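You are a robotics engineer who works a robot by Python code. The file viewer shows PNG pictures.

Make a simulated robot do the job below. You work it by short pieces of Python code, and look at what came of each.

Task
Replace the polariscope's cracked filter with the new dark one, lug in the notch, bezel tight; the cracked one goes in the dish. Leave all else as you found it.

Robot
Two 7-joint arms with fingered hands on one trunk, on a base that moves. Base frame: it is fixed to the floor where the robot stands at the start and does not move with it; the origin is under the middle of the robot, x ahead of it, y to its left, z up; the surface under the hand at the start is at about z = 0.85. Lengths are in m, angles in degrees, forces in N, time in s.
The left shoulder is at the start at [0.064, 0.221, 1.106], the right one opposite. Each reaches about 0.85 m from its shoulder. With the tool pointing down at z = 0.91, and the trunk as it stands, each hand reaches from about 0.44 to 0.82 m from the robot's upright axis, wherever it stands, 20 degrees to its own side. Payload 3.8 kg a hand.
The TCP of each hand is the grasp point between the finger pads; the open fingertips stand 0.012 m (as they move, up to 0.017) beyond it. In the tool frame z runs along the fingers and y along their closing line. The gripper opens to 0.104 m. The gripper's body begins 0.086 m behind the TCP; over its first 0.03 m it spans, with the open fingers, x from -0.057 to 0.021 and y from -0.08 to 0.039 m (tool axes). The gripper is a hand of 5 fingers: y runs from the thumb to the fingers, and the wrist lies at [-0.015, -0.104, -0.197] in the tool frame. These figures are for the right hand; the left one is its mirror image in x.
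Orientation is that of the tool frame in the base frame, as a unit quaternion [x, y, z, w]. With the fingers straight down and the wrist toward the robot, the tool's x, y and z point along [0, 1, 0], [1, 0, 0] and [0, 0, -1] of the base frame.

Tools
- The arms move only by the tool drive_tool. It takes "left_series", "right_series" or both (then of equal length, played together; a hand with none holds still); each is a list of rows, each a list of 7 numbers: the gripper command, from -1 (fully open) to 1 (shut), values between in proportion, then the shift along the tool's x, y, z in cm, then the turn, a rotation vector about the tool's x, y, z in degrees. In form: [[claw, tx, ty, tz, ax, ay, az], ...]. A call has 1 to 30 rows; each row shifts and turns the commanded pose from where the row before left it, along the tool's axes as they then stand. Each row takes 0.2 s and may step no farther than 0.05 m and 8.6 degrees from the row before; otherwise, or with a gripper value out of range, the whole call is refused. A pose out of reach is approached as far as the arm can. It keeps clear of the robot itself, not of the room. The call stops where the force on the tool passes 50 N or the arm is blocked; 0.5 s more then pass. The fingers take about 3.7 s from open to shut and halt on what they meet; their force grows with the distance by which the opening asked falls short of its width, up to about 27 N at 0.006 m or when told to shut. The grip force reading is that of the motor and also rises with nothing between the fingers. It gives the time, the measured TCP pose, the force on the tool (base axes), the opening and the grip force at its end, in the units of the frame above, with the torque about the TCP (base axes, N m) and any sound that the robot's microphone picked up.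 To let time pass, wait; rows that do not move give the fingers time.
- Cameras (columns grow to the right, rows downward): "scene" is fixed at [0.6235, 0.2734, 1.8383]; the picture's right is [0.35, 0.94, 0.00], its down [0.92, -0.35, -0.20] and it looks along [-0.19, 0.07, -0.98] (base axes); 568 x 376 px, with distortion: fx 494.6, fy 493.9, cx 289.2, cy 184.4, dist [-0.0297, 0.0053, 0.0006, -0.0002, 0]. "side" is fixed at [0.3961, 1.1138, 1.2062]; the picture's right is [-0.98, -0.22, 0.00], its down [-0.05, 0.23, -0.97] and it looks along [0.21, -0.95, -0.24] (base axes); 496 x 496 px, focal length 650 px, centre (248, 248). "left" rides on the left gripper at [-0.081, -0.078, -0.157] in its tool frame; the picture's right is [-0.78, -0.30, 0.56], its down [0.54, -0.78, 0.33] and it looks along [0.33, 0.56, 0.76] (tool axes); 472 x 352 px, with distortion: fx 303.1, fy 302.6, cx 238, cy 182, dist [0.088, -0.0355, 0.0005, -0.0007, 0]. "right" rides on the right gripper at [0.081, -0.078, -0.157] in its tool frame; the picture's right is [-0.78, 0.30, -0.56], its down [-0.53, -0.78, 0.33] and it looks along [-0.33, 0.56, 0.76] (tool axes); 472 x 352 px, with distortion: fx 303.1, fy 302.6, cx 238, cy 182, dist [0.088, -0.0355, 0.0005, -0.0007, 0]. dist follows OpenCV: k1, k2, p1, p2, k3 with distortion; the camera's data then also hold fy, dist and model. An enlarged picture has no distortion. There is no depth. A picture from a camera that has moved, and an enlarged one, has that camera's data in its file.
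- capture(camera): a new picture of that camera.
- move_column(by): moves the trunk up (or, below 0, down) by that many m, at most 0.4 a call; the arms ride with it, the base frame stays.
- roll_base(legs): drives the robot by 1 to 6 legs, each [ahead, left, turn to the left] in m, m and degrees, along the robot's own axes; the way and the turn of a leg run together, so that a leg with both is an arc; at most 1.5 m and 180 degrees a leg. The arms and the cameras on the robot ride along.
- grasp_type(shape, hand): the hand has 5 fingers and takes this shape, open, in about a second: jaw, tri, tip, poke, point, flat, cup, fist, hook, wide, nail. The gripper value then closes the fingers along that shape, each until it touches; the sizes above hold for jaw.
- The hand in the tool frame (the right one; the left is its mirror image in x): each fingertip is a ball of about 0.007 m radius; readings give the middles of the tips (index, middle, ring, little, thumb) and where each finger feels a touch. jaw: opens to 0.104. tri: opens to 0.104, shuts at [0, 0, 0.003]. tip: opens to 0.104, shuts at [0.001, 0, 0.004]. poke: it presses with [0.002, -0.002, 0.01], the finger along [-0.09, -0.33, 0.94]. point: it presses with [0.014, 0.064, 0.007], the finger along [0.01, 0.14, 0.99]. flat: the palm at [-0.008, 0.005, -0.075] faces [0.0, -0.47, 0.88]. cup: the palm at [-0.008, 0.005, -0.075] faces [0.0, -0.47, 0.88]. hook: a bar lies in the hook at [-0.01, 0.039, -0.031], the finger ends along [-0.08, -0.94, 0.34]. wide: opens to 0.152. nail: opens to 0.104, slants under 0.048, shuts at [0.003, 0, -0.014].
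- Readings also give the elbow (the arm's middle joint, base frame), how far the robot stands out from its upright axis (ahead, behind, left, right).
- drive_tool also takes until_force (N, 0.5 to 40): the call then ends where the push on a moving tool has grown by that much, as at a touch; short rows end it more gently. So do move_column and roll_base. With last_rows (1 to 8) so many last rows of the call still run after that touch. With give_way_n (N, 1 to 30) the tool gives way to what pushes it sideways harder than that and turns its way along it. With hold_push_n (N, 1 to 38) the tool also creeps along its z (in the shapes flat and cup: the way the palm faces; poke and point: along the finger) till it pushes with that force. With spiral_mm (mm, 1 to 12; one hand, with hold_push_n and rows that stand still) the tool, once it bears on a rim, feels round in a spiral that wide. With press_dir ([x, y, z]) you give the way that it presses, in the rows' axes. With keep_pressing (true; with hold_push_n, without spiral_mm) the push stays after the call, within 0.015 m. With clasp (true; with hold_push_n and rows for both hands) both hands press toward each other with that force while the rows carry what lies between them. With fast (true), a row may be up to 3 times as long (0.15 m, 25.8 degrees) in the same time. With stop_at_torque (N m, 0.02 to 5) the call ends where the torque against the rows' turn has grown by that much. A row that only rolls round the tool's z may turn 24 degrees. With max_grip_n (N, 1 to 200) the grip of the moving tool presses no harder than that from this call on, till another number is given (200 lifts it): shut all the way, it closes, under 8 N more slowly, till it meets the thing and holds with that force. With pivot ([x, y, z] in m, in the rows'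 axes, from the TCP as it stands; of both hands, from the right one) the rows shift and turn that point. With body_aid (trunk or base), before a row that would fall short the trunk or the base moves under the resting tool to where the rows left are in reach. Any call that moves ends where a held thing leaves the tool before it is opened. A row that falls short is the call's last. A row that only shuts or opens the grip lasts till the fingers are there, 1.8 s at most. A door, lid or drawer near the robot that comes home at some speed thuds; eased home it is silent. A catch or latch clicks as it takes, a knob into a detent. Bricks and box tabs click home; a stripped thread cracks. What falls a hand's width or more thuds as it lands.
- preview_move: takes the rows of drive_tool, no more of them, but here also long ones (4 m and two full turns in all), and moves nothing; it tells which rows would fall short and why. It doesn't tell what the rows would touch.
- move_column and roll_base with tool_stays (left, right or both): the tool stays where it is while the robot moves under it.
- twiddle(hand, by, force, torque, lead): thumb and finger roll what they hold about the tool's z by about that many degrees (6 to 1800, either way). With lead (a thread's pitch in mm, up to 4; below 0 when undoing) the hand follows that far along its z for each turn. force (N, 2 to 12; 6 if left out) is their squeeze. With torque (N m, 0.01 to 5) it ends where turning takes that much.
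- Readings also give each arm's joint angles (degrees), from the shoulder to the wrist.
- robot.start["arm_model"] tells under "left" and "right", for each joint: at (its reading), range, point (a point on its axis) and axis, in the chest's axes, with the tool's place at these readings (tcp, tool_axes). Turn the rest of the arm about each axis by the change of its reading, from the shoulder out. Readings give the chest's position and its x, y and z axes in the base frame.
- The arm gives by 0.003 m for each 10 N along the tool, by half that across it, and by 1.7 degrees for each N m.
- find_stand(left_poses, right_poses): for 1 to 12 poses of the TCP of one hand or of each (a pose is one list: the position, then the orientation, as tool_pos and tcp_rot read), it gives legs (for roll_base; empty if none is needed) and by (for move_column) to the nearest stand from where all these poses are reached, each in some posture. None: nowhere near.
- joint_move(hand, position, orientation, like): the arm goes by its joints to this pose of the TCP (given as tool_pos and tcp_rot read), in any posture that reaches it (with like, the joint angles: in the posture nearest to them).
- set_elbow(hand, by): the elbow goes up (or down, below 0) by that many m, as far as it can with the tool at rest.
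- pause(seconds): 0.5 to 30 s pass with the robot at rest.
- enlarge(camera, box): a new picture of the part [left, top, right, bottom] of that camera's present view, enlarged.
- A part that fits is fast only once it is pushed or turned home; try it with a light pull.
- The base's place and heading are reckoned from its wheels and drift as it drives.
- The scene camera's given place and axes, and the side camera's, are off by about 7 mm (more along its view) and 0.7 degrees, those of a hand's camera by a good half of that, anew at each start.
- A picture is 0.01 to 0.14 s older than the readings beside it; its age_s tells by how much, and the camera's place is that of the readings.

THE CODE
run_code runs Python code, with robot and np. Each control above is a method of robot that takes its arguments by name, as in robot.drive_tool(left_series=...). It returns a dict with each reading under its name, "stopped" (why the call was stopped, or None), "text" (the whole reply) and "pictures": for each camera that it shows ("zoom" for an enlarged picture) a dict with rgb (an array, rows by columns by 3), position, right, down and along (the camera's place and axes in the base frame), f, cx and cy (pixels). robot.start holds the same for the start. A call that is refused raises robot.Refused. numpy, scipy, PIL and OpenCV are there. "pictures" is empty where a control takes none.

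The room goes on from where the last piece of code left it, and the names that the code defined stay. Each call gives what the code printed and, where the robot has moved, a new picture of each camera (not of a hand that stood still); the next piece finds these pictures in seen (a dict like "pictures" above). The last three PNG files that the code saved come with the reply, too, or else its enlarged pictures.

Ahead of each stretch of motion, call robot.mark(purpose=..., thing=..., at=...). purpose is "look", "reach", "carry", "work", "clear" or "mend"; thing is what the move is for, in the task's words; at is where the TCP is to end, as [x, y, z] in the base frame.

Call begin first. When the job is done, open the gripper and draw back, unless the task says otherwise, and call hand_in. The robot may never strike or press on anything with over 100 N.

Request:
begin()

```text
The code runs in /workdir/runs/start0.
time: 0.0
left_tool_pos: [0.3452, 0.4864, 1.112]
left_tcp_rot: [0.707, 0.707, 0.0, 0.0]
left_contact_force: [0.6, -0.5, -0.3]
left_moment: [-0.03, -0.01, 0.0]
left_finger_gap: 0.1035
left_finger_force: 0.1
left_shape: jaw
left_fingertips: [[-0.0066, 0.058, 0.0029], [0.0114, 0.0593, 0.0044], [0.0269, 0.0597, 0.0002], [0.0427, 0.0571, -0.0186], [-0.0005, -0.0586, 0.0024]]
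left_joint angles: [2.4, 70.2, 64.9, 113.9, 84.0, -111.5, 6.2]
left_elbow: [0.0638, 0.5043, 1.031]
right_tool_pos: [0.4924, 0.0485, 1.1146]
right_tcp_rot: [0.707, 0.707, 0.001, 0.001]
right_contact_force: [-0.7, -0.2, 0.0]
right_moment: [0.02, -0.03, 0.0]
right_finger_gap: 0.104
right_finger_force: 0.0
right_shape: jaw
right_fingertips: [[0.0065, 0.0577, 0.0034], [-0.0106, 0.0587, 0.0039], [-0.0285, 0.0586, -0.0001], [-0.0438, 0.0569, -0.0198], [0.0002, -0.0595, 0.0014]]
right_joint angles: [110.7, 12.7, -65.6, 95.6, -116.0, 108.6, -107.1]
right_elbow: [0.35, -0.2598, 1.169]
trunk travel left (down, up): [-0.188, 0.269]
robot x, y, heading: [-0.0019, -0.0032, 0.3]
stands out: [0.568, 0.316, 0.563, 0.326]
chest position: [0.0242, 0.0005, 1.1132]
chest axes: [[0.9821, 0.0, -0.1885], [0.0, 1.0, -0.0001], [0.1885, 0.0001, 0.9821]]
at 0 s; pictures: scene, right, left, side
```

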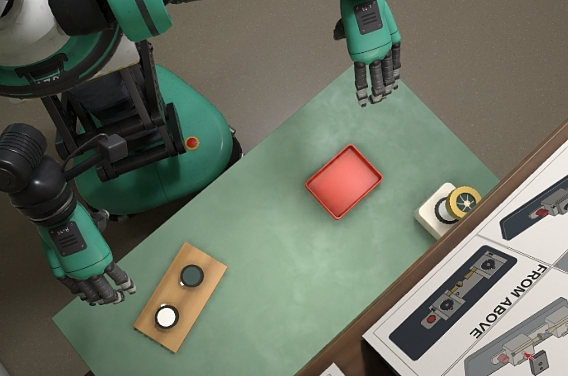

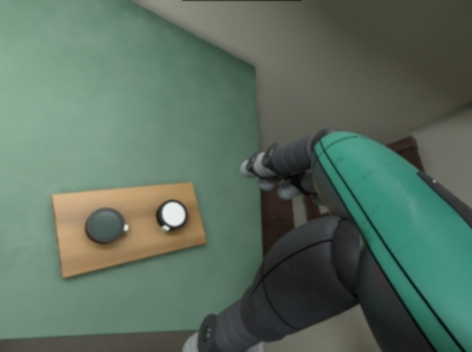

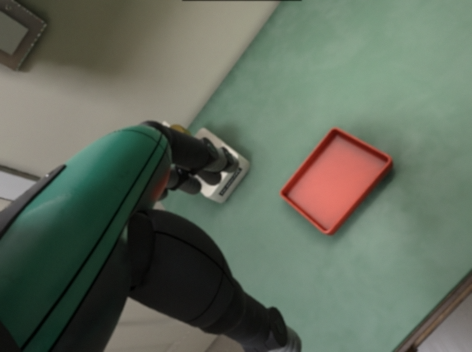

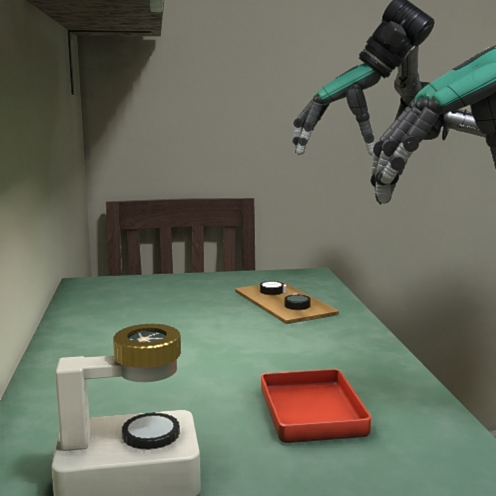

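```python
from PIL import Image
import cv2
def sv(p,name):
    Image.fromarray(np.asarray(p['rgb']).astype(np.uint8)).save(name)
Z={}
def zoom(cam,box,name):
    r=robot.enlarge(camera=cam,box=box); p=r['pictures']['zoom']; sv(p,name+'.png'); Z[name]=p
    print(name,p['rgb'].shape,{k:(np.round(v,4).tolist() if k in('position','right','down','along','f','cx','cy') else v) for k,v in p.items() if k!='rgb'})
    return p
zoom('side',[90,300,210,420],'s1')
zoom('scene',[405,165,495,245],'c1')
zoom('scene',[130,240,240,360],'c2')
print(robot.start.keys())
print(robot.start['arm_model'])
for k,p in robot.start['pictures'].items(): print(k,{a:b for a,b in p.items() if a!='rgb'})
```

```text
s1 (496, 496, 3) {'position': [0.3961, 1.1138, 1.2062], 'right': [-0.976, -0.2179, 0.0], 'down': [-0.0516, 0.2309, -0.9716], 'along': [0.2117, -0.9483, -0.2366], 'f': 2686.0, 'cx': 653.1, 'cy': -214.9, 'age_s': 0.024}
c1 (377, 568, 3) {'position': [0.6235, 0.2734, 1.8383], 'right': [0.3537, 0.9353, 0.0], 'down': [0.916, -0.3464, -0.2023], 'along': [-0.1892, 0.0716, -0.9793], 'f': 2311.6, 'cx': -470.7, 'cy': 91.6, 'age_s': 0.047}
c2 (377, 568, 3) {'position': [0.6235, 0.2734, 1.8383], 'right': [0.3537, 0.9353, 0.0], 'down': [0.916, -0.3464, -0.2023], 'along': [-0.1892, 0.0716, -0.9793], 'f': 1537.3, 'cx': 609.3, 'cy': -173.2, 'age_s': 0.047}
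dict_keys(['stopped', 'text', 'time', 'left_tool_pos', 'left_tcp_rot', 'left_contact_force', 'left_moment', 'left_finger_gap', 'left_finger_force', 'left_shape', 'left_fingertips', 'left_joint angles', 'left_elbow', 'right_tool_pos', 'right_tcp_rot', 'right_contact_force', 'right_moment', 'right_finger_gap', 'right_finger_force', 'right_shape', 'right_fingertips', 'right_joint angles', 'right_elbow', 'trunk travel left (down, up)', 'robot x, y, heading', 'stands out', 'chest position', 'chest axes', 'pictures', 'arm_model'])
{'left': {'at': [2.36, 70.21, 64.94, 113.88, 84.03, -111.47, 6.19], 'range': [[-66.0, 170.0], [-23.0, 147.0], [-147.0, 147.0], [2.0, 144.0], [-164.0, 164.0], [-115.0, 115.0], [-172.0, 172.0]], 'point': [[0.0397, 0.1519, 0.0002], [0.0397, 0.2209, 0.0002], [0.0409, 0.3034, -0.0294], [0.0553, 0.5048, -0.0728], [0.0969, 0.5234, 0.0262], [0.1748, 0.5009, 0.234], [0.2156, 0.5009, 0.1971]], 'axis': [[0.0, -1.0, -0.0001], [0.9991, 0.0, 0.0414], [-0.014, -0.941, 0.3382], [0.9216, -0.1434, -0.3608], [-0.3491, 0.1005, -0.9317], [-0.073, -0.9941, -0.0799], [-0.7416, 0.0006, 0.6708]], 'slides': [False, False, False, False, False, False, False], 'tcp': [0.3145, 0.4858, 0.06], 'tool_axes': [[0.0007, 1.0, -0.0001], [0.9821, -0.0006, 0.1886], [0.1886, -0.0002, -0.9821]]}, 'right': {'at': [110.72, 12.7, -65.63, 95.63, -115.98, 108.56, -107.13], 'range': [[-66.0, 170.0], [-23.0, 147.0], [-147.0, 147.0], [2.0, 144.0], [-164.0, 164.0], [-115.0, 115.0], [-172.0, 172.0]], 'point': [[0.0397, -0.1522, 0.0002], [0.0397, -0.2213, 0.0002], [0.1196, -0.2405, 0.0304], [0.3074, -0.2592, 0.1145], [0.3292, -0.168, 0.1702], [0.3184, 0.034, 0.264], [0.3592, 0.0341, 0.2271]], 'axis': [[0.0, -1.0, -0.0001], [0.354, 0.0001, -0.9353], [0.9124, -0.2198, 0.3453], [-0.4072, -0.4026, 0.8198],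 [-0.0486, 0.9059, 0.4208], [-0.6415, 0.2946, -0.7083], [0.7412, 0.0002, -0.6713]], 'slides': [False, False, False, False, False, False, False], 'tcp': [0.4581, 0.0491, 0.0899], 'tool_axes': [[-0.0001, 1.0, 0.0002], [0.9822, 0.0, 0.188], [0.188, 0.0002, -0.9822]]}}
scene {'position': array([0.6235, 0.2734, 1.8383]), 'right': array([0.3537, 0.9353, 0.    ]), 'down': array([ 0.916 , -0.3464, -0.2023]), 'along': array([-0.1892,  0.0716, -0.9793]), 'f': 494.6, 'cx': 289.2, 'cy': 184.4, 'fy': 493.9, 'dist': array([-0.0297,  0.0053,  0.0006, -0.0002,  0.    ]), 'model': 'radial', 'age_s': 0.047}
right {'position': array([0.4135, 0.1312, 1.2721]), 'right': array([ 0.2962, -0.7761,  0.5566]), 'down': array([-0.7766, -0.535 , -0.3329]), 'along': array([ 0.5561, -0.3337, -0.7611]), 'f': 303.1, 'cx': 238.0, 'cy': 182.0, 'fy': 302.6, 'dist': array([ 0.088 , -0.0355,  0.0005, -0.0007,  0.    ]), 'model': 'radial', 'age_s': 0.032}
left {'position': array([0.2671, 0.4039, 1.2689]), 'right': array([-0.2968, -0.7757, -0.5569]), 'down': array([-0.7765,  0.5355, -0.332 ]), 'along': array([ 0.5558,  0.334 , -0.7613]), 'f': 303.1, 'cx': 238.0, 'cy': 182.0, 'fy': 302.6, 'dist': array([ 0.088 , -0.0355,  0.0005, -0.0007,  0.    ]), 'model': 'radial', 'age_s': 0.024}
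side {'position': array([0.3961, 1.1138, 1.2062]), 'right': array([-0.976 , -0.2179,  0.    ]), 'down': array([-0.0516,  0.2309, -0.9716]), 'along': array([ 0.2117, -0.9483, -0.2366]), 'f': 649.8, 'cx': 248.0, 'cy': 248.0, 'age_s': 0.024}
at 0 s; pictures: s1.png, c1.png, c2.png
```

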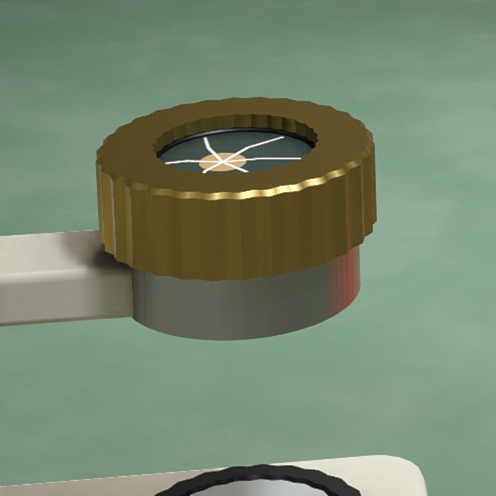

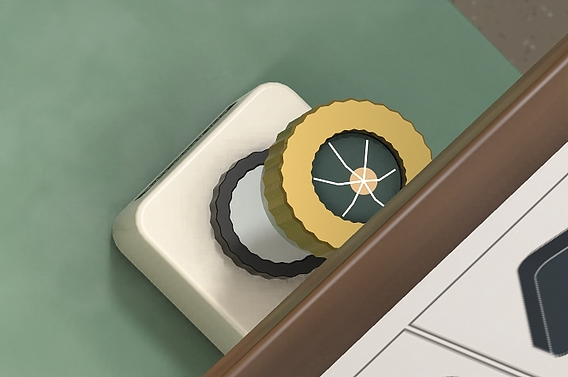

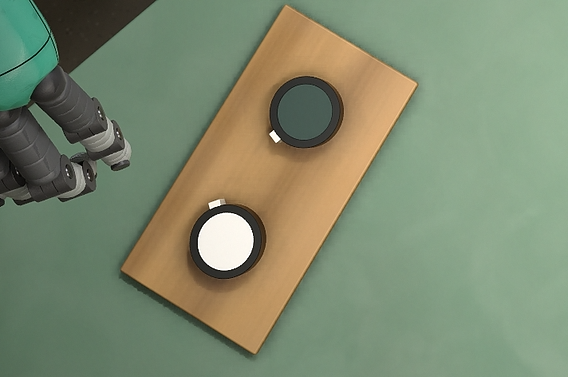

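```python
zoom('scene',[340,140,568,376],'c3')
zoom('side',[225,255,345,335],'s2')
zoom('side',[30,300,230,496],'s3')
```

```text
c3 (377, 568, 3) {'position': [0.6235, 0.2734, 1.8383], 'right': [0.3537, 0.9353, 0.0], 'down': [0.916, -0.3464, -0.2023], 'along': [-0.1892, 0.0716, -0.9793], 'f': 778.5, 'cx': 101.9, 'cy': 70.7, 'age_s': 0.047}
s2 (496, 496, 3) {'position': [0.3961, 1.1138, 1.2062], 'right': [-0.976, -0.2179, 0.0], 'down': [-0.0516, 0.2309, -0.9716], 'along': [0.2117, -0.9483, -0.2366], 'f': 2686.0, 'cx': 95.1, 'cy': 53.7, 'age_s': 0.024}
s3 (496, 496, 3) {'position': [0.3961, 1.1138, 1.2062], 'right': [-0.976, -0.2179, 0.0], 'down': [-0.0516, 0.2309, -0.9716], 'along': [0.2117, -0.9483, -0.2366], 'f': 1611.6, 'cx': 540.6, 'cy': -119.0, 'age_s': 0.024}
at 0 s; pictures: c3.png, s2.png, s3.png
```

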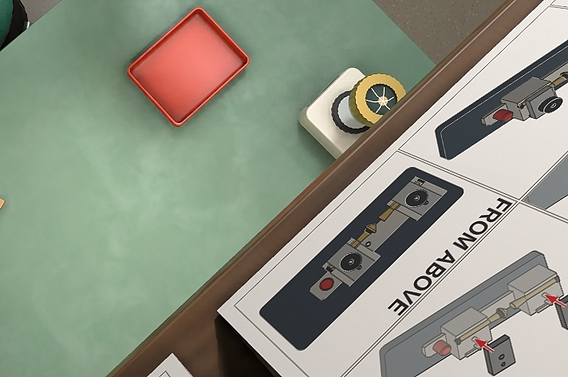

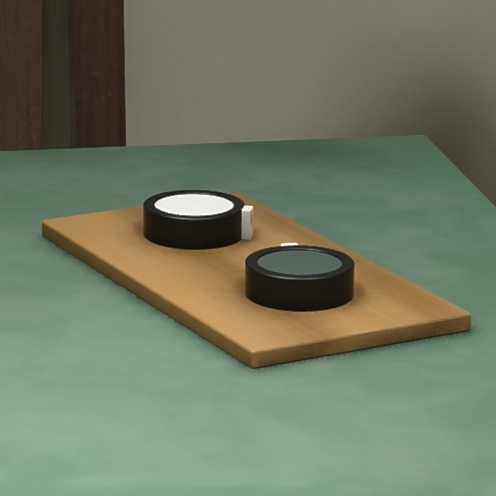

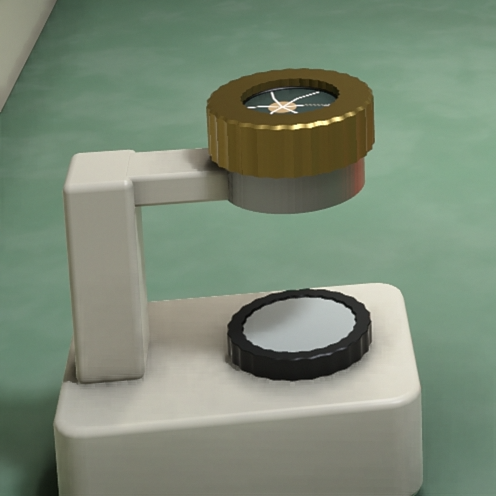

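```python
from scipy.spatial.transform import Rotation as Rot
np.set_printoptions(precision=4,suppress=True,linewidth=150)
def ray(p,u,v):
    fx=p['f']; fy=p.get('fy',fx)
    if p.get('dist') is not None:
        K=np.array([[fx,0,p['cx']],[0,fy,p['cy']],[0,0,1]])
        x,y=cv2.undistortPoints(np.array([[[u,v]]],float),K,np.array(p['dist'],float))[0,0]
    else: x=(u-p['cx'])/fx; y=(v-p['cy'])/fy
    d=np.array(p['right'])*x+np.array(p['down'])*y+np.array(p['along'])
    return np.array(p['position'],float),d/np.linalg.norm(d)
def proj(p,X):
    X=np.atleast_2d(X)-np.array(p['position'])
    c=np.stack([X@np.array(p['right']),X@np.array(p['down']),X@np.array(p['along'])],1)
    fx=p['f']; fy=p.get('fy',fx)
    K=np.array([[fx,0,p['cx']],[0,fy,p['cy']],[0,0,1]])
    d=np.array(p['dist'],float) if p.get('dist') is not None else np.zeros(5)
    return cv2.projectPoints(c.astype(float),np.zeros(3),np.zeros(3),K,d)[0][:,0]
def atz(p,u,v,z):
    o,d=ray(p,u,v); return o+d*(z-o[2])/d[2]
def tri(*obs):
    A=np.zeros((3,3));b=np.zeros(3);R=[]
    for p,u,v in obs:
        o,d=ray(p,u,v);M=np.eye(3)-np.outer(d,d);A+=M;b+=M@o;R.append((o,M))
    X=np.linalg.solve(A,b)
    return X,[round(float(np.linalg.norm(M@(X-o))),4) for o,M in R]
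P0=robot.start['pictures']
print('bezel top',tri((Z['s1'],236,145),(Z['c1'],357,174)))
print('dark',tri((Z['s2'],299.5,263),(Z['c2'],305,112)), tri((Z['s2'],299.5,263),(Z['c2'],305,112),(P0['right'],104,225)))
print('white',tri((Z['s2'],194,204),(Z['c2'],225.5,241)),tri((Z['s2'],194,204),(Z['c2'],225.5,241),(P0['right'],173,214)))
print('lower ring',tri((Z['s3'],299,323),(Z['c1'],277,212)))
print('board corner',tri((Z['s2'],254,352),(Z['c2'],417,84)),tri((Z['s2'],470,316),(Z['c2'],286,5)),tri((Z['s2'],42,220),(Z['c2'],255,354)))
for n,uv in dict(t1=(52,320),t2=(365,57),t3=(500,177),t4=(95,375)).items(): print(n,atz(P0['scene'],*uv,0.85))
for uv in [(62,278),(330,268),(0,405),(495,435)]: print('side table',atz(P0['side'],*uv,0.85))
for uv in [(305,185),(351,144),(383,177),(337,220)]: print('dish',atz(P0['scene'],*uv,0.87))
for uv in [(262,374),(339,370),(372,420),(279,427)]: print('dish s',atz(P0['side'],*uv,0.87))
zoom('right',[40,170,220,290],'r1')
zoom('left',[150,100,270,210],'l1')
zoom('side',[0,0,200,200],'s4')
```

```text
bezel top (array([0.5986, 0.6098, 0.997 ]), [0.0007, 0.0007])
dark (array([0.5385, 0.1046, 0.8733]), [0.0002, 0.0002]) (array([0.5374, 0.1042, 0.8723]), [0.0012, 0.0013, 0.0023])
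white (array([0.5943, 0.0351, 0.8734]), [0.0005, 0.0005]) (array([0.594 , 0.034 , 0.8727]), [0.0005, 0.0013, 0.0012])
lower ring (array([0.599 , 0.6084, 0.908 ]), [0.001, 0.001])
board corner (array([0.5456, 0.1735, 0.8599]), [0.0005, 0.0005]) (array([0.4698, 0.112 , 0.8589]), [0.0001, 0.0001]) (array([0.6631, 0.0279, 0.8595]), [0.0009, 0.0009])
t1 [ 0.5215 -0.1814  0.85  ]
t2 [0.227  0.5986 0.85  ]
t3 [0.5714 0.757  0.85  ]
t4 [ 0.6487 -0.1313  0.85  ]
side table [1.0146 0.0061 0.85  ]
side table [ 0.5123 -0.1809  0.85  ]
side table [0.8282 0.5022 0.85  ]
side table [0.2759 0.4481 0.85  ]
dish [0.4487 0.3733 0.87  ]
dish [0.4023 0.4916 0.87  ]
dish [0.4888 0.5257 0.87  ]
dish [0.5368 0.4069 0.87  ]
dish s [0.539  0.3953 0.87  ]
dish s [0.4485 0.3632 0.87  ]
dish s [0.4041 0.4814 0.87  ]
dish s [0.4967 0.517  0.87  ]
r1 (351, 472, 3) {'position': [0.4135, 0.1312, 1.2721], 'right': [0.2962, -0.7761, 0.5566], 'down': [-0.7766, -0.535, -0.3329], 'along': [0.5561, -0.3337, -0.7611], 'f': 820.7, 'cx': 520.0, 'cy': 46.8, 'age_s': 0.032}
l1 (351, 472, 3) {'position': [0.2671, 0.4039, 1.2689], 'right': [-0.2968, -0.7757, -0.5569], 'down': [-0.7765, 0.5355, -0.332], 'along': [0.5558, 0.334, -0.7613], 'f': 970.0, 'cx': 324.5, 'cy': 261.2, 'age_s': 0.024}
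s4 (496, 496, 3) {'position': [0.3961, 1.1138, 1.2062], 'right': [-0.976, -0.2179, 0.0], 'down': [-0.0516, 0.2309, -0.9716], 'along': [0.2117, -0.9483, -0.2366], 'f': 1611.6, 'cx': 615.0, 'cy': 615.0, 'age_s': 0.024}
at 0 s; pictures: r1.png, l1.png, s4.png
```

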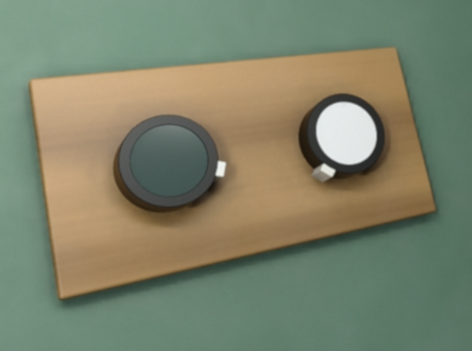

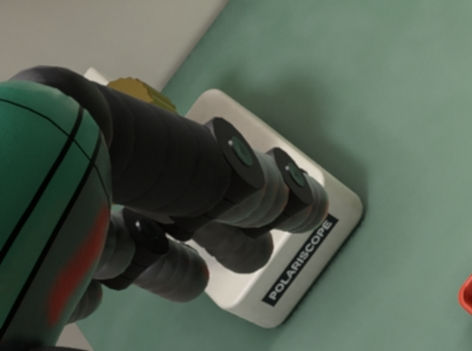

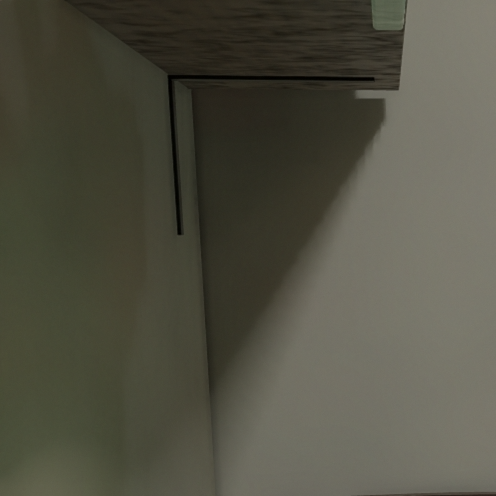

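```python
from scipy.optimize import least_squares
AM=robot.start['arm_model']
def fk(hand,q,full=False):
    m=AM[hand]; R=np.eye(3); t=np.zeros(3); pts=[]
    for i in range(7):
        a=np.array(m['axis'][i]); a=a/np.linalg.norm(a); p=np.array(m['point'][i])
        pts.append(R@p+t)
        Ri=Rot.from_rotvec(a*np.radians(q[i]-m['at'][i])).as_matrix()
        t=R@(p-Ri@p)+t; R=R@Ri
    P=R@np.array(m['tcp'])+t; Rt=R@np.array(m['tool_axes']).T
    return (P,Rt,pts) if full else (P,Rt)
R0=np.array([[0,1,0],[1,0,0],[0,0,-1.]]).T
def Rdown(yaw): return Rot.from_euler('z',yaw,degrees=True).as_matrix()@R0
CP=np.array(robot.start['chest position']); CA=np.array(robot.start['chest axes']).T
def ik(hand,P,R,cp=CP,ca=CA,q0=None,tries=6):
    m=AM[hand]; lo,hi=np.array(m['range']).T
    Pc=ca.T@(P-cp); Rc=ca.T@R
    def f(q):
        p,r=fk(hand,q); return np.r_[(p-Pc)*10,Rot.from_matrix(Rc.T@r).as_rotvec()]
    best=None; rng=np.random.default_rng(0)
    for k in range(tries):
        s=np.clip(np.array(q0 if q0 is not None else m['at'],float)+(rng.normal(0,35,7) if k else 0),lo+1,hi-1)
        r=least_squares(f,s,bounds=(lo,hi),max_nfev=40,x_scale=30)
        if best is None or r.cost<best.cost: best=r
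        if r.cost<1e-6: break
    return best.x,best.cost
BZ=np.array([0.5986,0.6098,0.997]); DK=np.array([0.538,0.1045,0.873])
import time
t0=time.time()
for name,P in (('bezel',BZ),('dark',DK)):
    q=None
    for yaw in range(-120,181,20):
        q,c=ik('left',P,Rdown(yaw),tries=2)
        if c<1e-5: print(name,yaw,np.round(q))
print(time.time()-t0)
n=np.array([0.9353,0.3537,0]); tt=np.array([-0.3537,0.9353,0])
# shelf front plane from scene camera
o,d1=ray(P0['scene'],297,375); o,d2=ray(P0['scene'],567,122); N=np.cross(d1,d2)
for uv in [(399,89),(405,2)]:
    os_,ds=ray(Z['s4'],*uv); X=os_+ds*((o-os_)@N)/(ds@N); print('shelf',X,X@n,X@tt)
for z in (0.1,0.2,0.3): print('base front',atz(P0['scene'],232,140,z),atz(P0['scene'],243,152,z),atz(P0['scene'],150,212,z))
```

```text
bezel 0 [ 85.  59. -31.  44.  66. -79. -26.]
bezel 20 [ 81.  64. -37.  57.  60. -76.   3.]
bezel 40 [-36. 118.  38.  62.  91. -57.  37.]
bezel 60 [-37. 125.  32.  60.  88. -64.  60.]
bezel 80 [ 82.  43. -20.  51.   4. -99.  54.]
bezel 100 [  97.   38.  -40.   29.    8. -100.   73.]
dark -120 [ 84.  31. -68.  70. 109. -93. -82.]
dark -100 [ 71.  34. -50.  81.  94. -89. -61.]
dark -80 [ 67.  40. -50.  92.  88. -77. -40.]
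dark 0 [ 56.  33. -46. 115.  29. -94.  51.]
dark 20 [  43.   11.  -32.  112.   -2. -110.   48.]
dark 40 [  75.   29.  -68.  105.   33. -113.   97.]
dark 60 [  92.   26.  -86.   97.   52. -114.  124.]
dark 80 [ 102.   20.  -97.   86.   70. -114.  143.]
dark 100 [ 108.   13. -107.   75.   88. -112.  158.]
dark 120 [ 108.    9. -108.   64.   99. -114.  171.]
dark 180 [ 100.   11.  -98.   45.  117. -115. -142.]
3.3780605792999268
shelf [0.1992 1.6586 1.1621] 0.7729901837131802 1.4808513034286441
shelf [0.0401 2.1144 1.0742] 0.785399128214118 1.9633859761751082
base front [0.0582 0.2635 0.1   ] [0.1154 0.2859 0.1   ] [ 0.2064 -0.0979  0.1   ]
base front [0.0907 0.2641 0.2   ] [0.1446 0.2852 0.2   ] [ 0.2304 -0.0765  0.2   ]
base front [0.1232 0.2646 0.3   ] [0.1738 0.2844 0.3   ] [ 0.2544 -0.0552  0.3   ]
at 0 s; pictures: none, as the robot has not moved
```

```python
zoom('scene',[60,0,400,230],'c4')
zoom('left',[330,220,472,352],'l2')
zoom('right',[0,230,280,352],'r2')
```

```text
c4 (377, 568, 3) {'position': [0.6235, 0.2734, 1.8383], 'right': [0.3537, 0.9353, 0.0], 'down': [0.916, -0.3464, -0.2023], 'along': [-0.1892, 0.0716, -0.9793], 'f': 800.5, 'cx': 381.1, 'cy': 302.2, 'age_s': 0.047}
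l2 (351, 472, 3) {'position': [0.2671, 0.4039, 1.2689], 'right': [-0.2968, -0.7757, -0.5569], 'down': [-0.7765, 0.5355, -0.332], 'along': [0.5558, 0.334, -0.7613], 'f': 824.9, 'cx': -177.9, 'cy': -99.8, 'age_s': 0.024}
r2 (351, 472, 3) {'position': [0.4135, 0.1312, 1.2721], 'right': [0.2962, -0.7761, 0.5566], 'down': [-0.7766, -0.535, -0.3329], 'along': [0.5561, -0.3337, -0.7611], 'f': 528.9, 'cx': 398.9, 'cy': 41.0, 'age_s': 0.032}
at 0 s; pictures: c4.png, l2.png, r2.png
```

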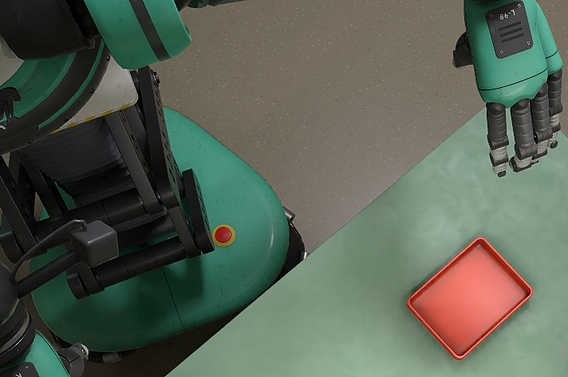

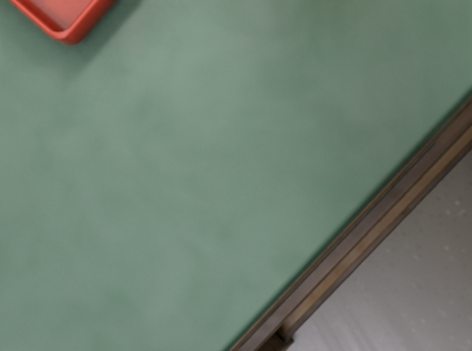

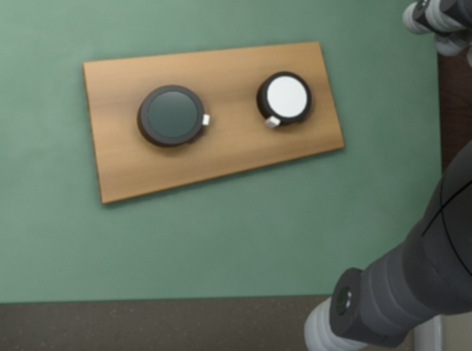

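```python
def rotm(a,th):
    K=np.array([[0,-a[2],a[1]],[a[2],0,-a[0]],[-a[1],a[0],0]]); return np.eye(3)+np.sin(th)*K+(1-np.cos(th))*K@K
MD={h:dict(ax=[np.array(a)/np.linalg.norm(a) for a in AM[h]['axis']],pt=[np.array(p) for p in AM[h]['point']],at=np.array(AM[h]['at']),lo=np.array(AM[h]['range'])[:,0],hi=np.array(AM[h]['range'])[:,1],tcp=np.array(AM[h]['tcp']),R=Rot.from_matrix(np.array(AM[h]['tool_axes']).T).as_matrix()) for h in AM}
def fkj(h,q):
    m=MD[h]; R=np.eye(3); t=np.zeros(3); A=[];Pp=[]
    for i in range(7):
        A.append(R@m['ax'][i]); Pp.append(R@m['pt'][i]+t)
        Ri=rotm(m['ax'][i],np.radians(q[i]-m['at'][i])); t=R@(m['pt'][i]-Ri@m['pt'][i])+t; R=R@Ri
    P=R@m['tcp']+t; A=np.array(A);Pp=np.array(Pp)
    return P,R@m['R'],np.vstack([np.cross(A,P-Pp).T,A.T*0.3]),Pp
def ik2(h,Pc,Rc,q,margin=3,it=80):
    m=MD[h]; q=np.array(q,float); lo=m['lo']+margin; hi=m['hi']-margin
    for k in range(it):
        P,R,J,_=fkj(h,q); e=np.r_[Pc-P,Rot.from_matrix(Rc@R.T).as_rotvec()*0.3]
        if np.linalg.norm(e)<2e-4: return q,True
        free=np.ones(7,bool)
        for _ in range(3):
            Jf=J*free; dq=np.degrees(Jf.T@np.linalg.solve(Jf@Jf.T+2e-4*np.eye(6),e))
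            bad=((q<=lo+1e-6)&(dq<0))|((q>=hi-1e-6)&(dq>0))
            if not bad.any(): break
            free&=~bad
        dq*=min(1,15/np.abs(dq).max()); q=np.clip(q+dq,lo,hi)
    return q,False
def stance(nn,tv,hd,dz=0):
    Rz=Rot.from_euler('z',hd,degrees=True).as_matrix()
    return nn*n+tv*tt+Rz@CP+[0,0,dz],Rz@CA
def yawrange(h,P,cp,ca,y0,q0):
    Pc=ca.T@(P-cp); q,ok=ik2(h,Pc,ca.T@Rdown(y0),q0)
    if not ok: return None
    out=[]
    for s in(-1,1):
        qq=q;y=y0
        while abs(y-y0)<200:
            q2,ok=ik2(h,Pc,ca.T@Rdown(y+5*s),qq)
            if not ok: break
            qq=q2;y+=5*s
        out.append(y)
    return out,np.round(q)
qL=np.array([40,50,0,90,40,-90,10.]); qR=np.array([40,50,0,90,-40,90,-10.])
print(fkj('left',qL)[0],fkj('right',qR)[0])
for st in [(0,0,0),(0.1,0.15,20.7),(0.12,0.25,20.7),(0.12,0.33,20.7),(0.14,0.33,20.7)]:
    cp,ca=stance(*st); print(st)
    print('  L bezel',yawrange('left',BZ,cp,ca,20,qL))
    print('  R bezel',yawrange('right',BZ,cp,ca,45,qR))
    print('  L dark',yawrange('left',DK,cp,ca,-20,qL))
    print('  R dark',yawrange('right',DK,cp,ca,20,qR))
```

```text
[ 0.5637  0.485  -0.118 ] [ 0.4806 -0.2472  0.0892]
(0, 0, 0)
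  L bezel ([-15, 100], array([ 72.,  52.,  -7.,  57.,  38., -85.,  -5.]))
  R bezel None
  L dark ([-205, 130], array([ 45.,  26., -29., 114.,  32., -91.,  21.]))
  R dark ([-65, 135], array([ 64.,   4., -56.,  92.,  23., -89.,  41.]))
(0.1, 0.15, 20.7)
  L bezel ([-55, 115], array([ 74.,  23., -27.,  79.,  31., -94.,  19.]))
  R bezel None
  L dark ([-105, 25], array([ 60., -14., -61.,  86.,  20., -87.,  31.]))
  R dark ([-180, 50], array([  67.,   83.,  -63.,  139., -130.,   69., -118.]))
(0.12, 0.25, 20.7)
  L bezel ([-70, 110], array([ 75.,  14., -33.,  83.,  26., -98.,  30.]))
  R bezel ([0, 90], array([111.,   1., -90.,  54.,  78., -64.,  33.]))
  L dark None
  R dark ([-180, 40], array([  76.,  103.,  -75.,  136., -119.,   51., -134.]))
(0.12, 0.33, 20.7)
  L bezel ([-70, 90], array([ 79.,   5., -38.,  76.,  22., -97.,  35.]))
  R bezel ([-30, 105], array([113.,  16., -94.,  68.,  82., -62.,  33.]))
  L dark None
  R dark ([-180, 25], array([  93.,  109.,  -90.,  126., -107.,   48., -155.]))
(0.14, 0.33, 20.7)
  L bezel ([-80, 100], array([  76.,    6.,  -38.,   82.,   23., -101.,   37.]))
  R bezel ([-40, 115], array([108.,  18., -85.,  75.,  74., -68.,  36.]))
  L dark None
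  R dark ([-180, 25], array([  90.,  113.,  -89.,  130., -107.,   46., -156.]))
at 0 s; pictures: none, as the robot has not moved
```

```python
qA=np.array([60,30,-40,100,30,-90,20.]); qB=np.array([90,30,-65,100,-120,95,-120.])
DISH=np.array([0.47,0.445,0.866])
for st in [(0.14,0.30,20.7,0),(0.14,0.36,20.7,0),(0.14,0.36,20.7,0.08),(0.14,0.30,30,0),(0.14,0.33,25,0.08),(0.14,0.33,25,0.15)]:
    cp,ca=stance(*st); print(st)
    print('  L bezel',yawrange('left',BZ,cp,ca,10,qA))
    for nm,q0 in(('A',qA),('B',qB)):
        print('  R',nm,'bezel',yawrange('right',BZ,cp,ca,35,q0),' dark',yawrange('right',DK,cp,ca,-20,q0),' dish',yawrange('right',DISH,cp,ca,25,q0))
```

```text
(0.14, 0.3, 20.7, 0)
  L bezel ([-80, 110], array([ 76.,  13., -37.,  85.,  32., -97.,  27.]))
  R A bezel ([-30, 110], array([ 81.,  -2., -43.,  71.,  28., -92.,  31.]))  dark ([-105, 180], array([-13.,  60.,  26., 139.,  35., -96.,  65.]))  dish ([-90, 225], array([  46.,   26.,  -46.,  127.,   18., -104.,   51.]))
  R B bezel ([-30, 60], array([  97.,    9.,  -69.,   71., -126.,   81., -137.]))  dark ([-220, 30], array([  67.,  102.,  -66.,  139., -130.,   74.,  -92.]))  dish ([-175, 80], array([  78.,   41.,  -76.,  127., -141.,   91., -105.]))
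(0.14, 0.36, 20.7, 0)
  L bezel ([-75, 90], array([ 78.,   5., -41.,  79.,  29., -96.,  31.]))
  R A bezel ([-50, 120], array([ 78.,   6., -40.,  79.,  31., -95.,  28.]))  dark ([-120, 180], array([-17.,  54.,  36., 132.,  36., -91.,  53.]))  dish ([-90, 225], array([  40.,   36.,  -37.,  132.,   25., -100.,   47.]))
  R B bezel ([-50, 60], array([  95.,   19.,  -67.,   79., -125.,   82., -139.]))  dark ([-220, 20], array([  67.,  109.,  -68.,  133., -127.,   64., -100.]))  dish ([-175, 70], array([  74.,   54.,  -72.,  132., -139.,   85., -110.]))
(0.14, 0.36, 20.7, 0.08)
  L bezel ([-80, 75], array([ 69.,   8., -43.,  82.,  25., -89.,  32.]))
  R A bezel ([-35, 120], array([ 69.,   9., -43.,  82.,  28., -87.,  29.]))  dark ([-120, 180], array([-29.,  58.,  30., 128.,  30., -76.,  62.]))  dish ([-45, 225], array([ 31.,  38., -41., 128.,  16., -87.,  49.]))
  R B bezel ([-55, 60], array([  88.,   21.,  -71.,   82., -130.,   75., -136.]))  dark ([-220, 25], array([  59.,  103.,  -75.,  128., -142.,   58.,  -89.]))  dish ([-175, 75], array([  67.,   53.,  -79.,  128., -151.,   77., -107.]))
(0.14, 0.3, 30, 0)
  L bezel ([-60, 85], array([ 81.,   1., -42.,  73.,  32., -91.,  24.]))
  R A bezel ([-55, 130], array([ 77.,  10., -39.,  83.,  28., -98.,  33.]))  dark None  dish ([-80, 225], array([  39.,   36.,  -38.,  135.,   20., -106.,   55.]))
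  R B bezel ([-55, 65], array([  95.,   24.,  -67.,   84., -127.,   86., -132.]))  dark None  dish ([-175, 80], array([  75.,   54.,  -73.,  135., -141.,   92., -100.]))
(0.14, 0.33, 25, 0.08)
  L bezel ([-75, 90], array([ 70.,   6., -44.,  79.,  27., -87.,  29.]))
  R A bezel ([-55, 125], array([ 68.,  10., -42.,  84.,  26., -89.,  32.]))  dark ([-115, 180], array([-34.,  52.,  34., 134.,  27., -79.,  63.]))  dish ([-45, 225], array([ 30.,  38., -42., 129.,  14., -90.,  53.]))
  R B bezel ([-55, 65], array([  88.,   23.,  -71.,   84., -131.,   77., -132.]))  dark ([-220, 125], array([  58.,  108.,  -77.,  134., -144.,   59.,  -82.]))  dish ([-175, 80], array([  67.,   53.,  -79.,  129., -152.,   80., -102.]))
(0.14, 0.33, 25, 0.15)
  L bezel ([-70, 90], array([ 64.,   7., -47.,  78.,  24., -79.,  30.]))
  R A bezel ([-50, 125], array([ 62.,  12., -45.,  82.,  23., -81.,  33.]))  dark ([-115, 180], array([-40.,  61.,  24., 127.,  20., -67.,  78.]))  dish ([-60, 225], array([ 24.,  38., -45., 122.,   7., -79.,  54.]))
  R B bezel ([-55, 65], array([  82.,   23.,  -74.,   83., -136.,   70., -130.]))  dark ([-220, 135], array([  52.,   99.,  -82.,  127., -156.,   56.,  -73.]))  dish ([-175, 85], array([  63.,   51.,  -87.,  122., -161.,   73.,  -98.]))
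at 0 s; pictures: none, as the robot has not moved
```

```python
S=dict(robot.start)
def upd(r,show=('left','right')):
    for k,v in r.items():
        if k!='pictures': S[k]=v
    print('t',r.get('time'),'stopped:',r.get('stopped'))
    for h in show:
        if h+'_tool_pos' in r:
            R=Rot.from_quat(r[h+'_tcp_rot']).as_matrix()
            print(' ',h,'pos',r[h+'_tool_pos'],'yaw %.1f'%np.degrees(np.arctan2(R[1,1],R[0,1])),'z',R[:,2].round(3),'F',r[h+'_contact_force'],'M',r[h+'_moment'],'gap',r[h+'_finger_gap'],'grip',r[h+'_finger_force'],'q',r[h+'_joint angles'])
    extra=[k for k in r if k not in robot.start]
    for k in extra: print('  ',k,':',r[k])
    return r
goal=(0.13*n+0.33*tt)[:2]; x,y,hd=S['robot x, y, heading']
d=Rot.from_euler('z',-hd,degrees=True).as_matrix()[:2,:2]@(goal-[x,y]); th=np.radians(20.7-hd)
V=np.array([[np.sin(th),-(1-np.cos(th))],[1-np.cos(th),np.sin(th)]])/th
leg=np.linalg.solve(V,d); print(leg)
robot.mark(purpose='reach',thing='bezel',at=[0.599,0.610,0.997])
r=robot.roll_base(legs=[[float(leg[0]),float(leg[1]),float(np.degrees(th))]]); upd(r); print(r['text'])
```

```text
[0.0722 0.3525]
t 2.8 stopped: None
  left pos [0.1595, 0.9332, 1.1123] yaw 20.9 z [ 0.001 -0.003 -1.   ] F [0.1, -0.1, -0.1] M [-0.03, -0.01, 0.02] gap 0.1035 grip 0.1 q [2.4, 70.3, 64.9, 113.8, 84.1, -111.5, 6.2]
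  right pos [0.4521, 0.5766, 1.1152] yaw 20.8 z [-0.001 -0.002 -1.   ] F [-0.2, 0.1, 0.2] M [0.03, 0.0, -0.04] gap 0.104 grip 0.1 q [110.7, 12.7, -65.6, 95.6, -116.0, 108.6, -107.2]
time: 2.8
left_tool_pos: [0.1595, 0.9332, 1.1123]
left_tcp_rot: [0.567, 0.824, -0.001, 0.001]
left_contact_force: [0.1, -0.1, -0.1]
left_moment: [-0.03, -0.01, 0.02]
left_finger_gap: 0.1035
left_finger_force: 0.1
left_shape: jaw
left_fingertips: [[-0.0066, 0.058, 0.0029], [0.0114, 0.0593, 0.0044], [0.0269, 0.0597, 0.0002], [0.0427, 0.0571, -0.0186], [-0.0005, -0.0586, 0.0024]]
left_joint angles: [2.4, 70.3, 64.9, 113.8, 84.1, -111.5, 6.2]
left_elbow: [-0.1098, 0.8496, 1.0299]
right_tool_pos: [0.4521, 0.5766, 1.1152]
right_tcp_rot: [0.568, 0.823, -0.001, 0.0]
right_contact_force: [-0.2, 0.1, 0.2]
right_moment: [0.03, 0.0, -0.04]
right_finger_gap: 0.104
right_finger_force: 0.1
right_shape: jaw
right_fingertips: [[0.0065, 0.0577, 0.0034], [-0.0106, 0.0587, 0.0039], [-0.0285, 0.0586, -0.0001], [-0.0438, 0.0569, -0.0198], [0.0002, -0.0595, 0.0014]]
right_joint angles: [110.7, 12.7, -65.6, 95.6, -116.0, 108.6, -107.2]
right_elbow: [0.425, 0.2372, 1.167]
trunk travel left (down, up): [-0.188, 0.269]
robot x, y, heading: [0.0116, 0.3561, 21.1]
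stands out: [0.568, 0.379, 0.564, 0.359]
chest position: [0.0335, 0.3658, 1.1122]
chest axes: [[0.9181, 0.3485, -0.1887], [-0.3551, 0.9348, -0.0011], [0.176, 0.068, 0.982]]
at 3 s; pictures: scene, right, left, side
```

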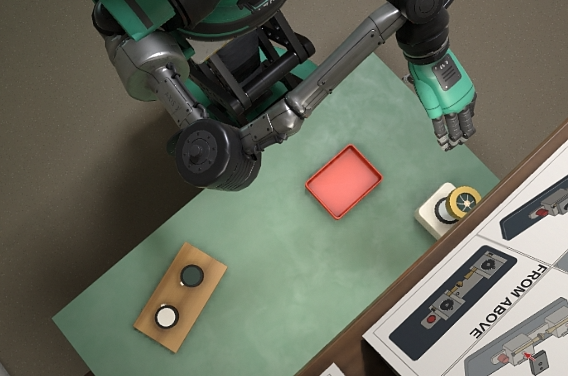

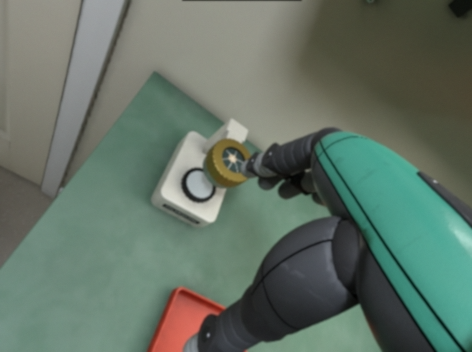

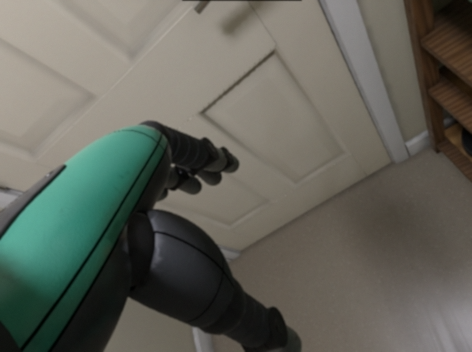

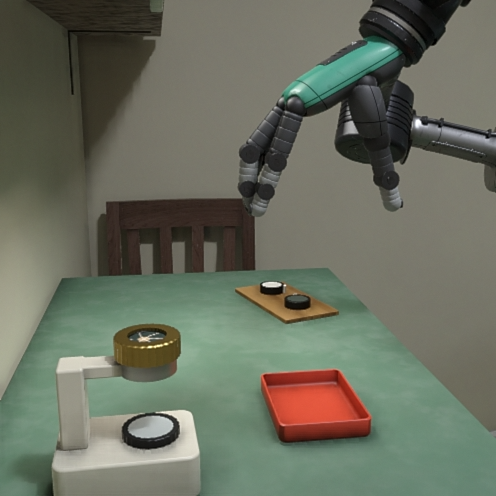

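```python
def pose(h): return np.array(S[h+'_tool_pos'],float),Rot.from_quat(S[h+'_tcp_rot']).as_matrix()
def tips(h):
    P,R=pose(h); return P+np.array(S[h+'_fingertips'])@R.T
def circ(C,r,N=72,R=np.eye(3)):
    a=np.linspace(0,2*np.pi,N,endpoint=False); return np.array(C)+(np.stack([np.cos(a),np.sin(a),0*a],1)*r)@R.T
def overlay(name,balls=(),pts=(),scale=1,out=None):
    p=Z[name]; im=np.ascontiguousarray(p['rgb']).astype(np.uint8).copy()
    if scale!=1: im=cv2.resize(im,None,fx=scale,fy=scale,interpolation=cv2.INTER_CUBIC)
    for X in balls:
        uv=(proj(p,X)[0])*scale; rr=0.007*p['f']/((X-p['position'])@np.array(p['along']))*scale
        cv2.circle(im,(int(round(uv[0])),int(round(uv[1]))),int(round(rr)),(255,0,0),1)
    for i,Xs in enumerate(pts):
        for uv in proj(p,Xs)*scale: cv2.circle(im,(int(round(uv[0])),int(round(uv[1]))),1,[(255,0,255),(0,255,255),(255,255,0),(255,0,0)][i%4],-1)
    Image.fromarray(im).save((out or name)+'.png')
def zoomat(cam,X,half,name,quiet=True):
    p=robot.capture(camera=cam)['pictures'][cam]; u,v=proj(p,X)[0]; H,W=p['rgb'].shape[:2]
    hw=half*W/H; u=min(max(u,hw),W-hw); v=min(max(v,half),H-half)
    r=robot.enlarge(camera=cam,box=[int(u-hw),int(v-half),int(u+hw),int(v+half)]); p=r['pictures']['zoom']; sv(p,name+'.png'); Z[name]=p; return p
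T=tips('right')
zoomat('side',T[[0,4]].mean(0),100,'s5'); overlay('s5',T,scale=2)
zoomat('scene',T[[0,4]].mean(0),55,'c5'); overlay('c5',T,scale=2)
zoomat('right',BZ+[0,0,-0.03],60,'r3'); overlay('r3',T,[circ(BZ,0.029)],scale=2)
for k in('s5','c5','r3'): print(k,(proj(Z[k],T)*2).round(1).tolist())
T5=T.copy()
```

```text
s5 [[156.9, 516.5], [135.5, 501.6], [120.9, 461.2], [117.9, 337.3], [828.5, 479.9]]
c5 [[758.1, 557.6], [707.7, 609.2], [657.4, 654.4], [631.0, 668.9], [381.3, 209.7]]
r3 [[653.5, 347.7], [753.9, 416.3], [874.5, 480.1], [1068.0, 505.6], [365.2, 1360.5]]
at 3 s; pictures: s5.png, c5.png, r3.png
```

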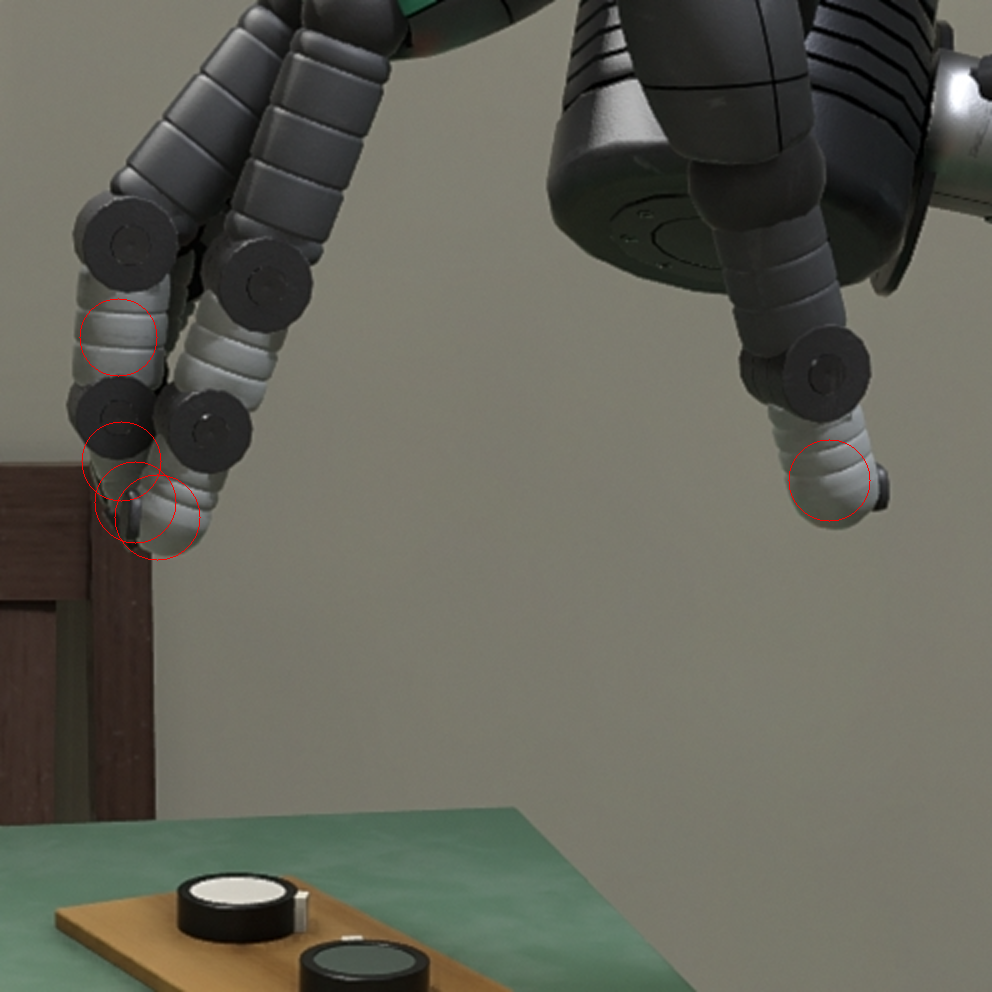

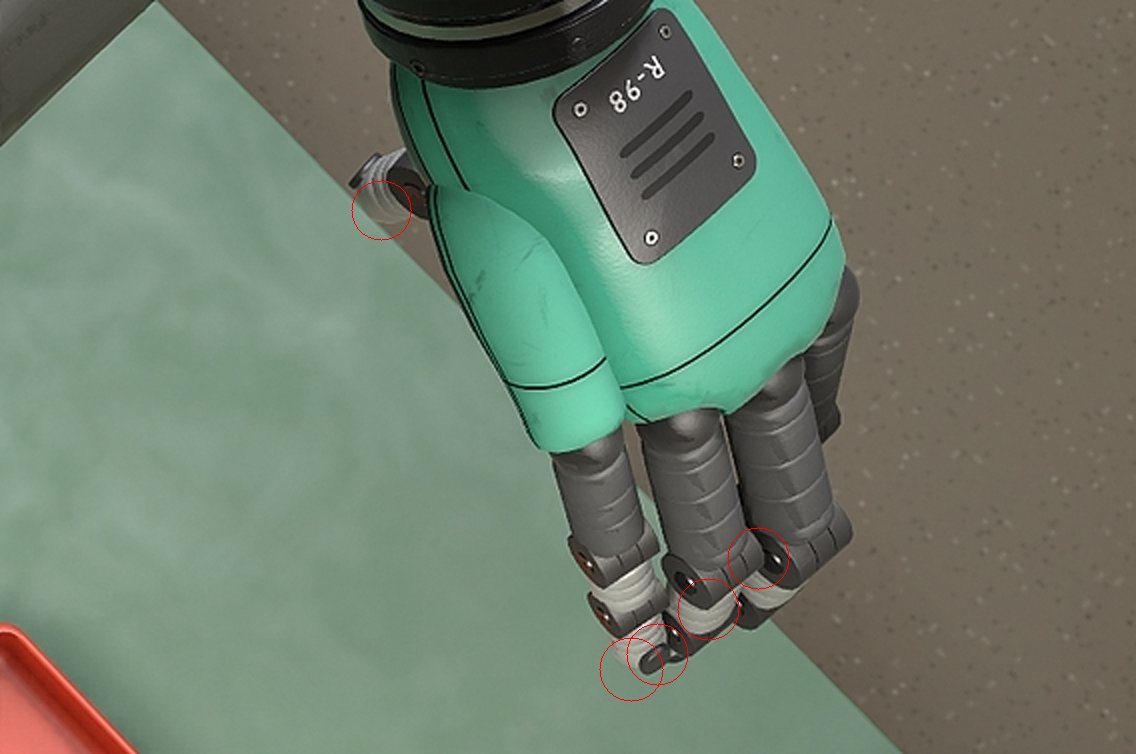

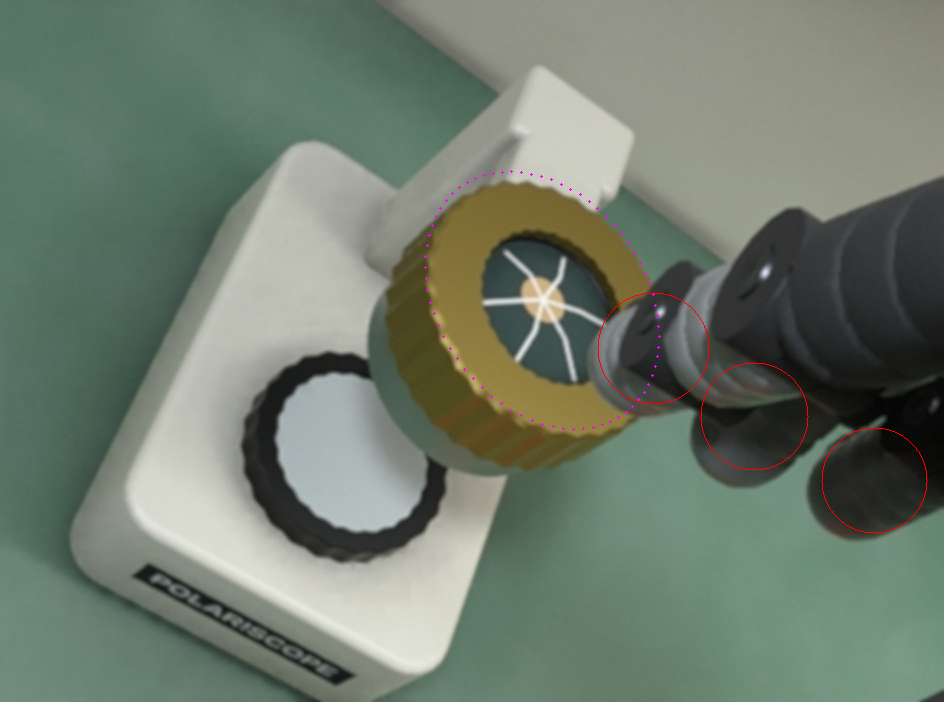

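```python
def claw(g): return float(np.clip(1-2*g/0.104,-1,1))
def ease(N,a=0.3):
    s=np.linspace(0,1,2001); v=np.minimum(1,np.minimum(s,1-s)/a); v=np.sin(v*np.pi/2); c=np.cumsum(v); c=(c-c[0])/(c[-1]-c[0])
    return np.interp(np.arange(1,N+1)/N,s,c)
def bez(ctrl,u):
    pts=[np.outer(np.ones_like(u),c) for c in ctrl]
    while len(pts)>1: pts=[a*(1-u[:,None])+b*u[:,None] for a,b in zip(pts[:-1],pts[1:])]
    return pts[0]
def path(P,R,P1,R1,N,via=(),a=0.3,rot=(0,1)):
    u=np.linspace(0,1,400); C=bez([P]+[np.array(v,float) for v in via]+[np.array(P1,float)],u)
    L=np.r_[0,np.cumsum(np.linalg.norm(np.diff(C,axis=0),axis=1))]; s=ease(N,a)
    Ps=np.stack([np.interp(s*L[-1],L,C[:,i]) for i in range(3)],1) if L[-1]>1e-9 else np.tile(P,(N,1))
    rv=Rot.from_matrix(R.T@R1).as_rotvec(); sr=np.clip((s-rot[0])/(rot[1]-rot[0]),0,1)
    return [(p,R@Rot.from_rotvec(rv*k).as_matrix()) for p,k in zip(Ps,sr)]
def rows(P,R,poses,g):
    gs=g if np.ndim(g) else [g]*len(poses); out=[]
    for (p,r),c in zip(poses,gs):
        out.append([float(c)]+[float(v) for v in R.T@(p-P)*100]+[float(v) for v in np.degrees(Rot.from_matrix(R.T@r).as_rotvec())]); P,R=p,r
    return out
def plan(h,P1,R1,N,g,**k):
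    P,R=pose(h); rw=rows(P,R,path(P,R,P1,R1,N,**k),g); a=np.array(rw)
    print(h,'max step cm %.2f deg %.2f'%(np.linalg.norm(a[:,1:4],axis=1).max(),np.linalg.norm(a[:,4:],axis=1).max())); return rw
def nt(a,b,z): return a*n+b*tt+np.array([0,0,z])
OFFL=np.array([0.0015,0,0])
Y0=-50
HL=np.r_[BZ[:2],1.035]-Rdown(Y0)@OFFL
WR=nt(0.57,0.02,1.04)
rl=plan('left',HL,Rdown(Y0),16,claw(0.08),via=[HL+[0,0,0.07]])
rr=plan('right',WR,Rdown(15),16,-1)
print(robot.preview_move(left_series=rl,right_series=rr)['text'])
rl2=rl+[[claw(0.08),0,0,4,0,0,0]]+[[0,0,0,0,0,0,-15]]*11
rr2=rr+[[-1,0,0,0,0,0,0]]*12
print(robot.preview_move(left_series=rl2,right_series=rr2)['text'])
```

```text
left max step cm 4.50 deg 5.67
right max step cm 2.97 deg 0.46
left hand would fall short: row 13, 14, 15 (row 13: joint 2 at its end (1 is at the shoulder); short by 0.012 m and 2.0 degrees; another posture of the arm reaches the last pose; with body_aid the robot looks for a place from which the rows are in reach)
left fingertips at the last pose, as now bent (base frame): [[0.629, 0.558, 1.031], [0.643, 0.568, 1.03], [0.656, 0.578, 1.034], [0.666, 0.59, 1.053], [0.559, 0.652, 1.033]]
right fingertips at the last pose, as now bent (base frame): [[0.58, 0.24, 1.036], [0.586, 0.224, 1.035], [0.59, 0.208, 1.039], [0.592, 0.193, 1.058], [0.469, 0.204, 1.037]]
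left hand would fall short: row 13, 14, 15, 16, 17, 18, 19, 20, 21, 22, 23, 24, 25, 26, 27, 28 (row 13: joint 2 at its end (1 is at the shoulder); short by 0.012 m and 2.0 degrees; no clear posture reaches the last pose from here; it does with the base 0.0 m ahead and -0.2 to the left and the trunk moved by -0.15; with body_aid the robot looks for a place from which the rows are in reach)
left fingertips at the last pose, as now bent (base frame): [[0.578, 0.662, 0.992], [0.562, 0.656, 0.991], [0.546, 0.649, 0.995], [0.534, 0.64, 1.014], [0.621, 0.553, 0.992]]
right fingertips at the last pose, as now bent (base frame): [[0.58, 0.24, 1.036], [0.586, 0.224, 1.035], [0.59, 0.208, 1.039], [0.592, 0.193, 1.058], [0.469, 0.204, 1.037]]
at 3 s; pictures: scene, side
```

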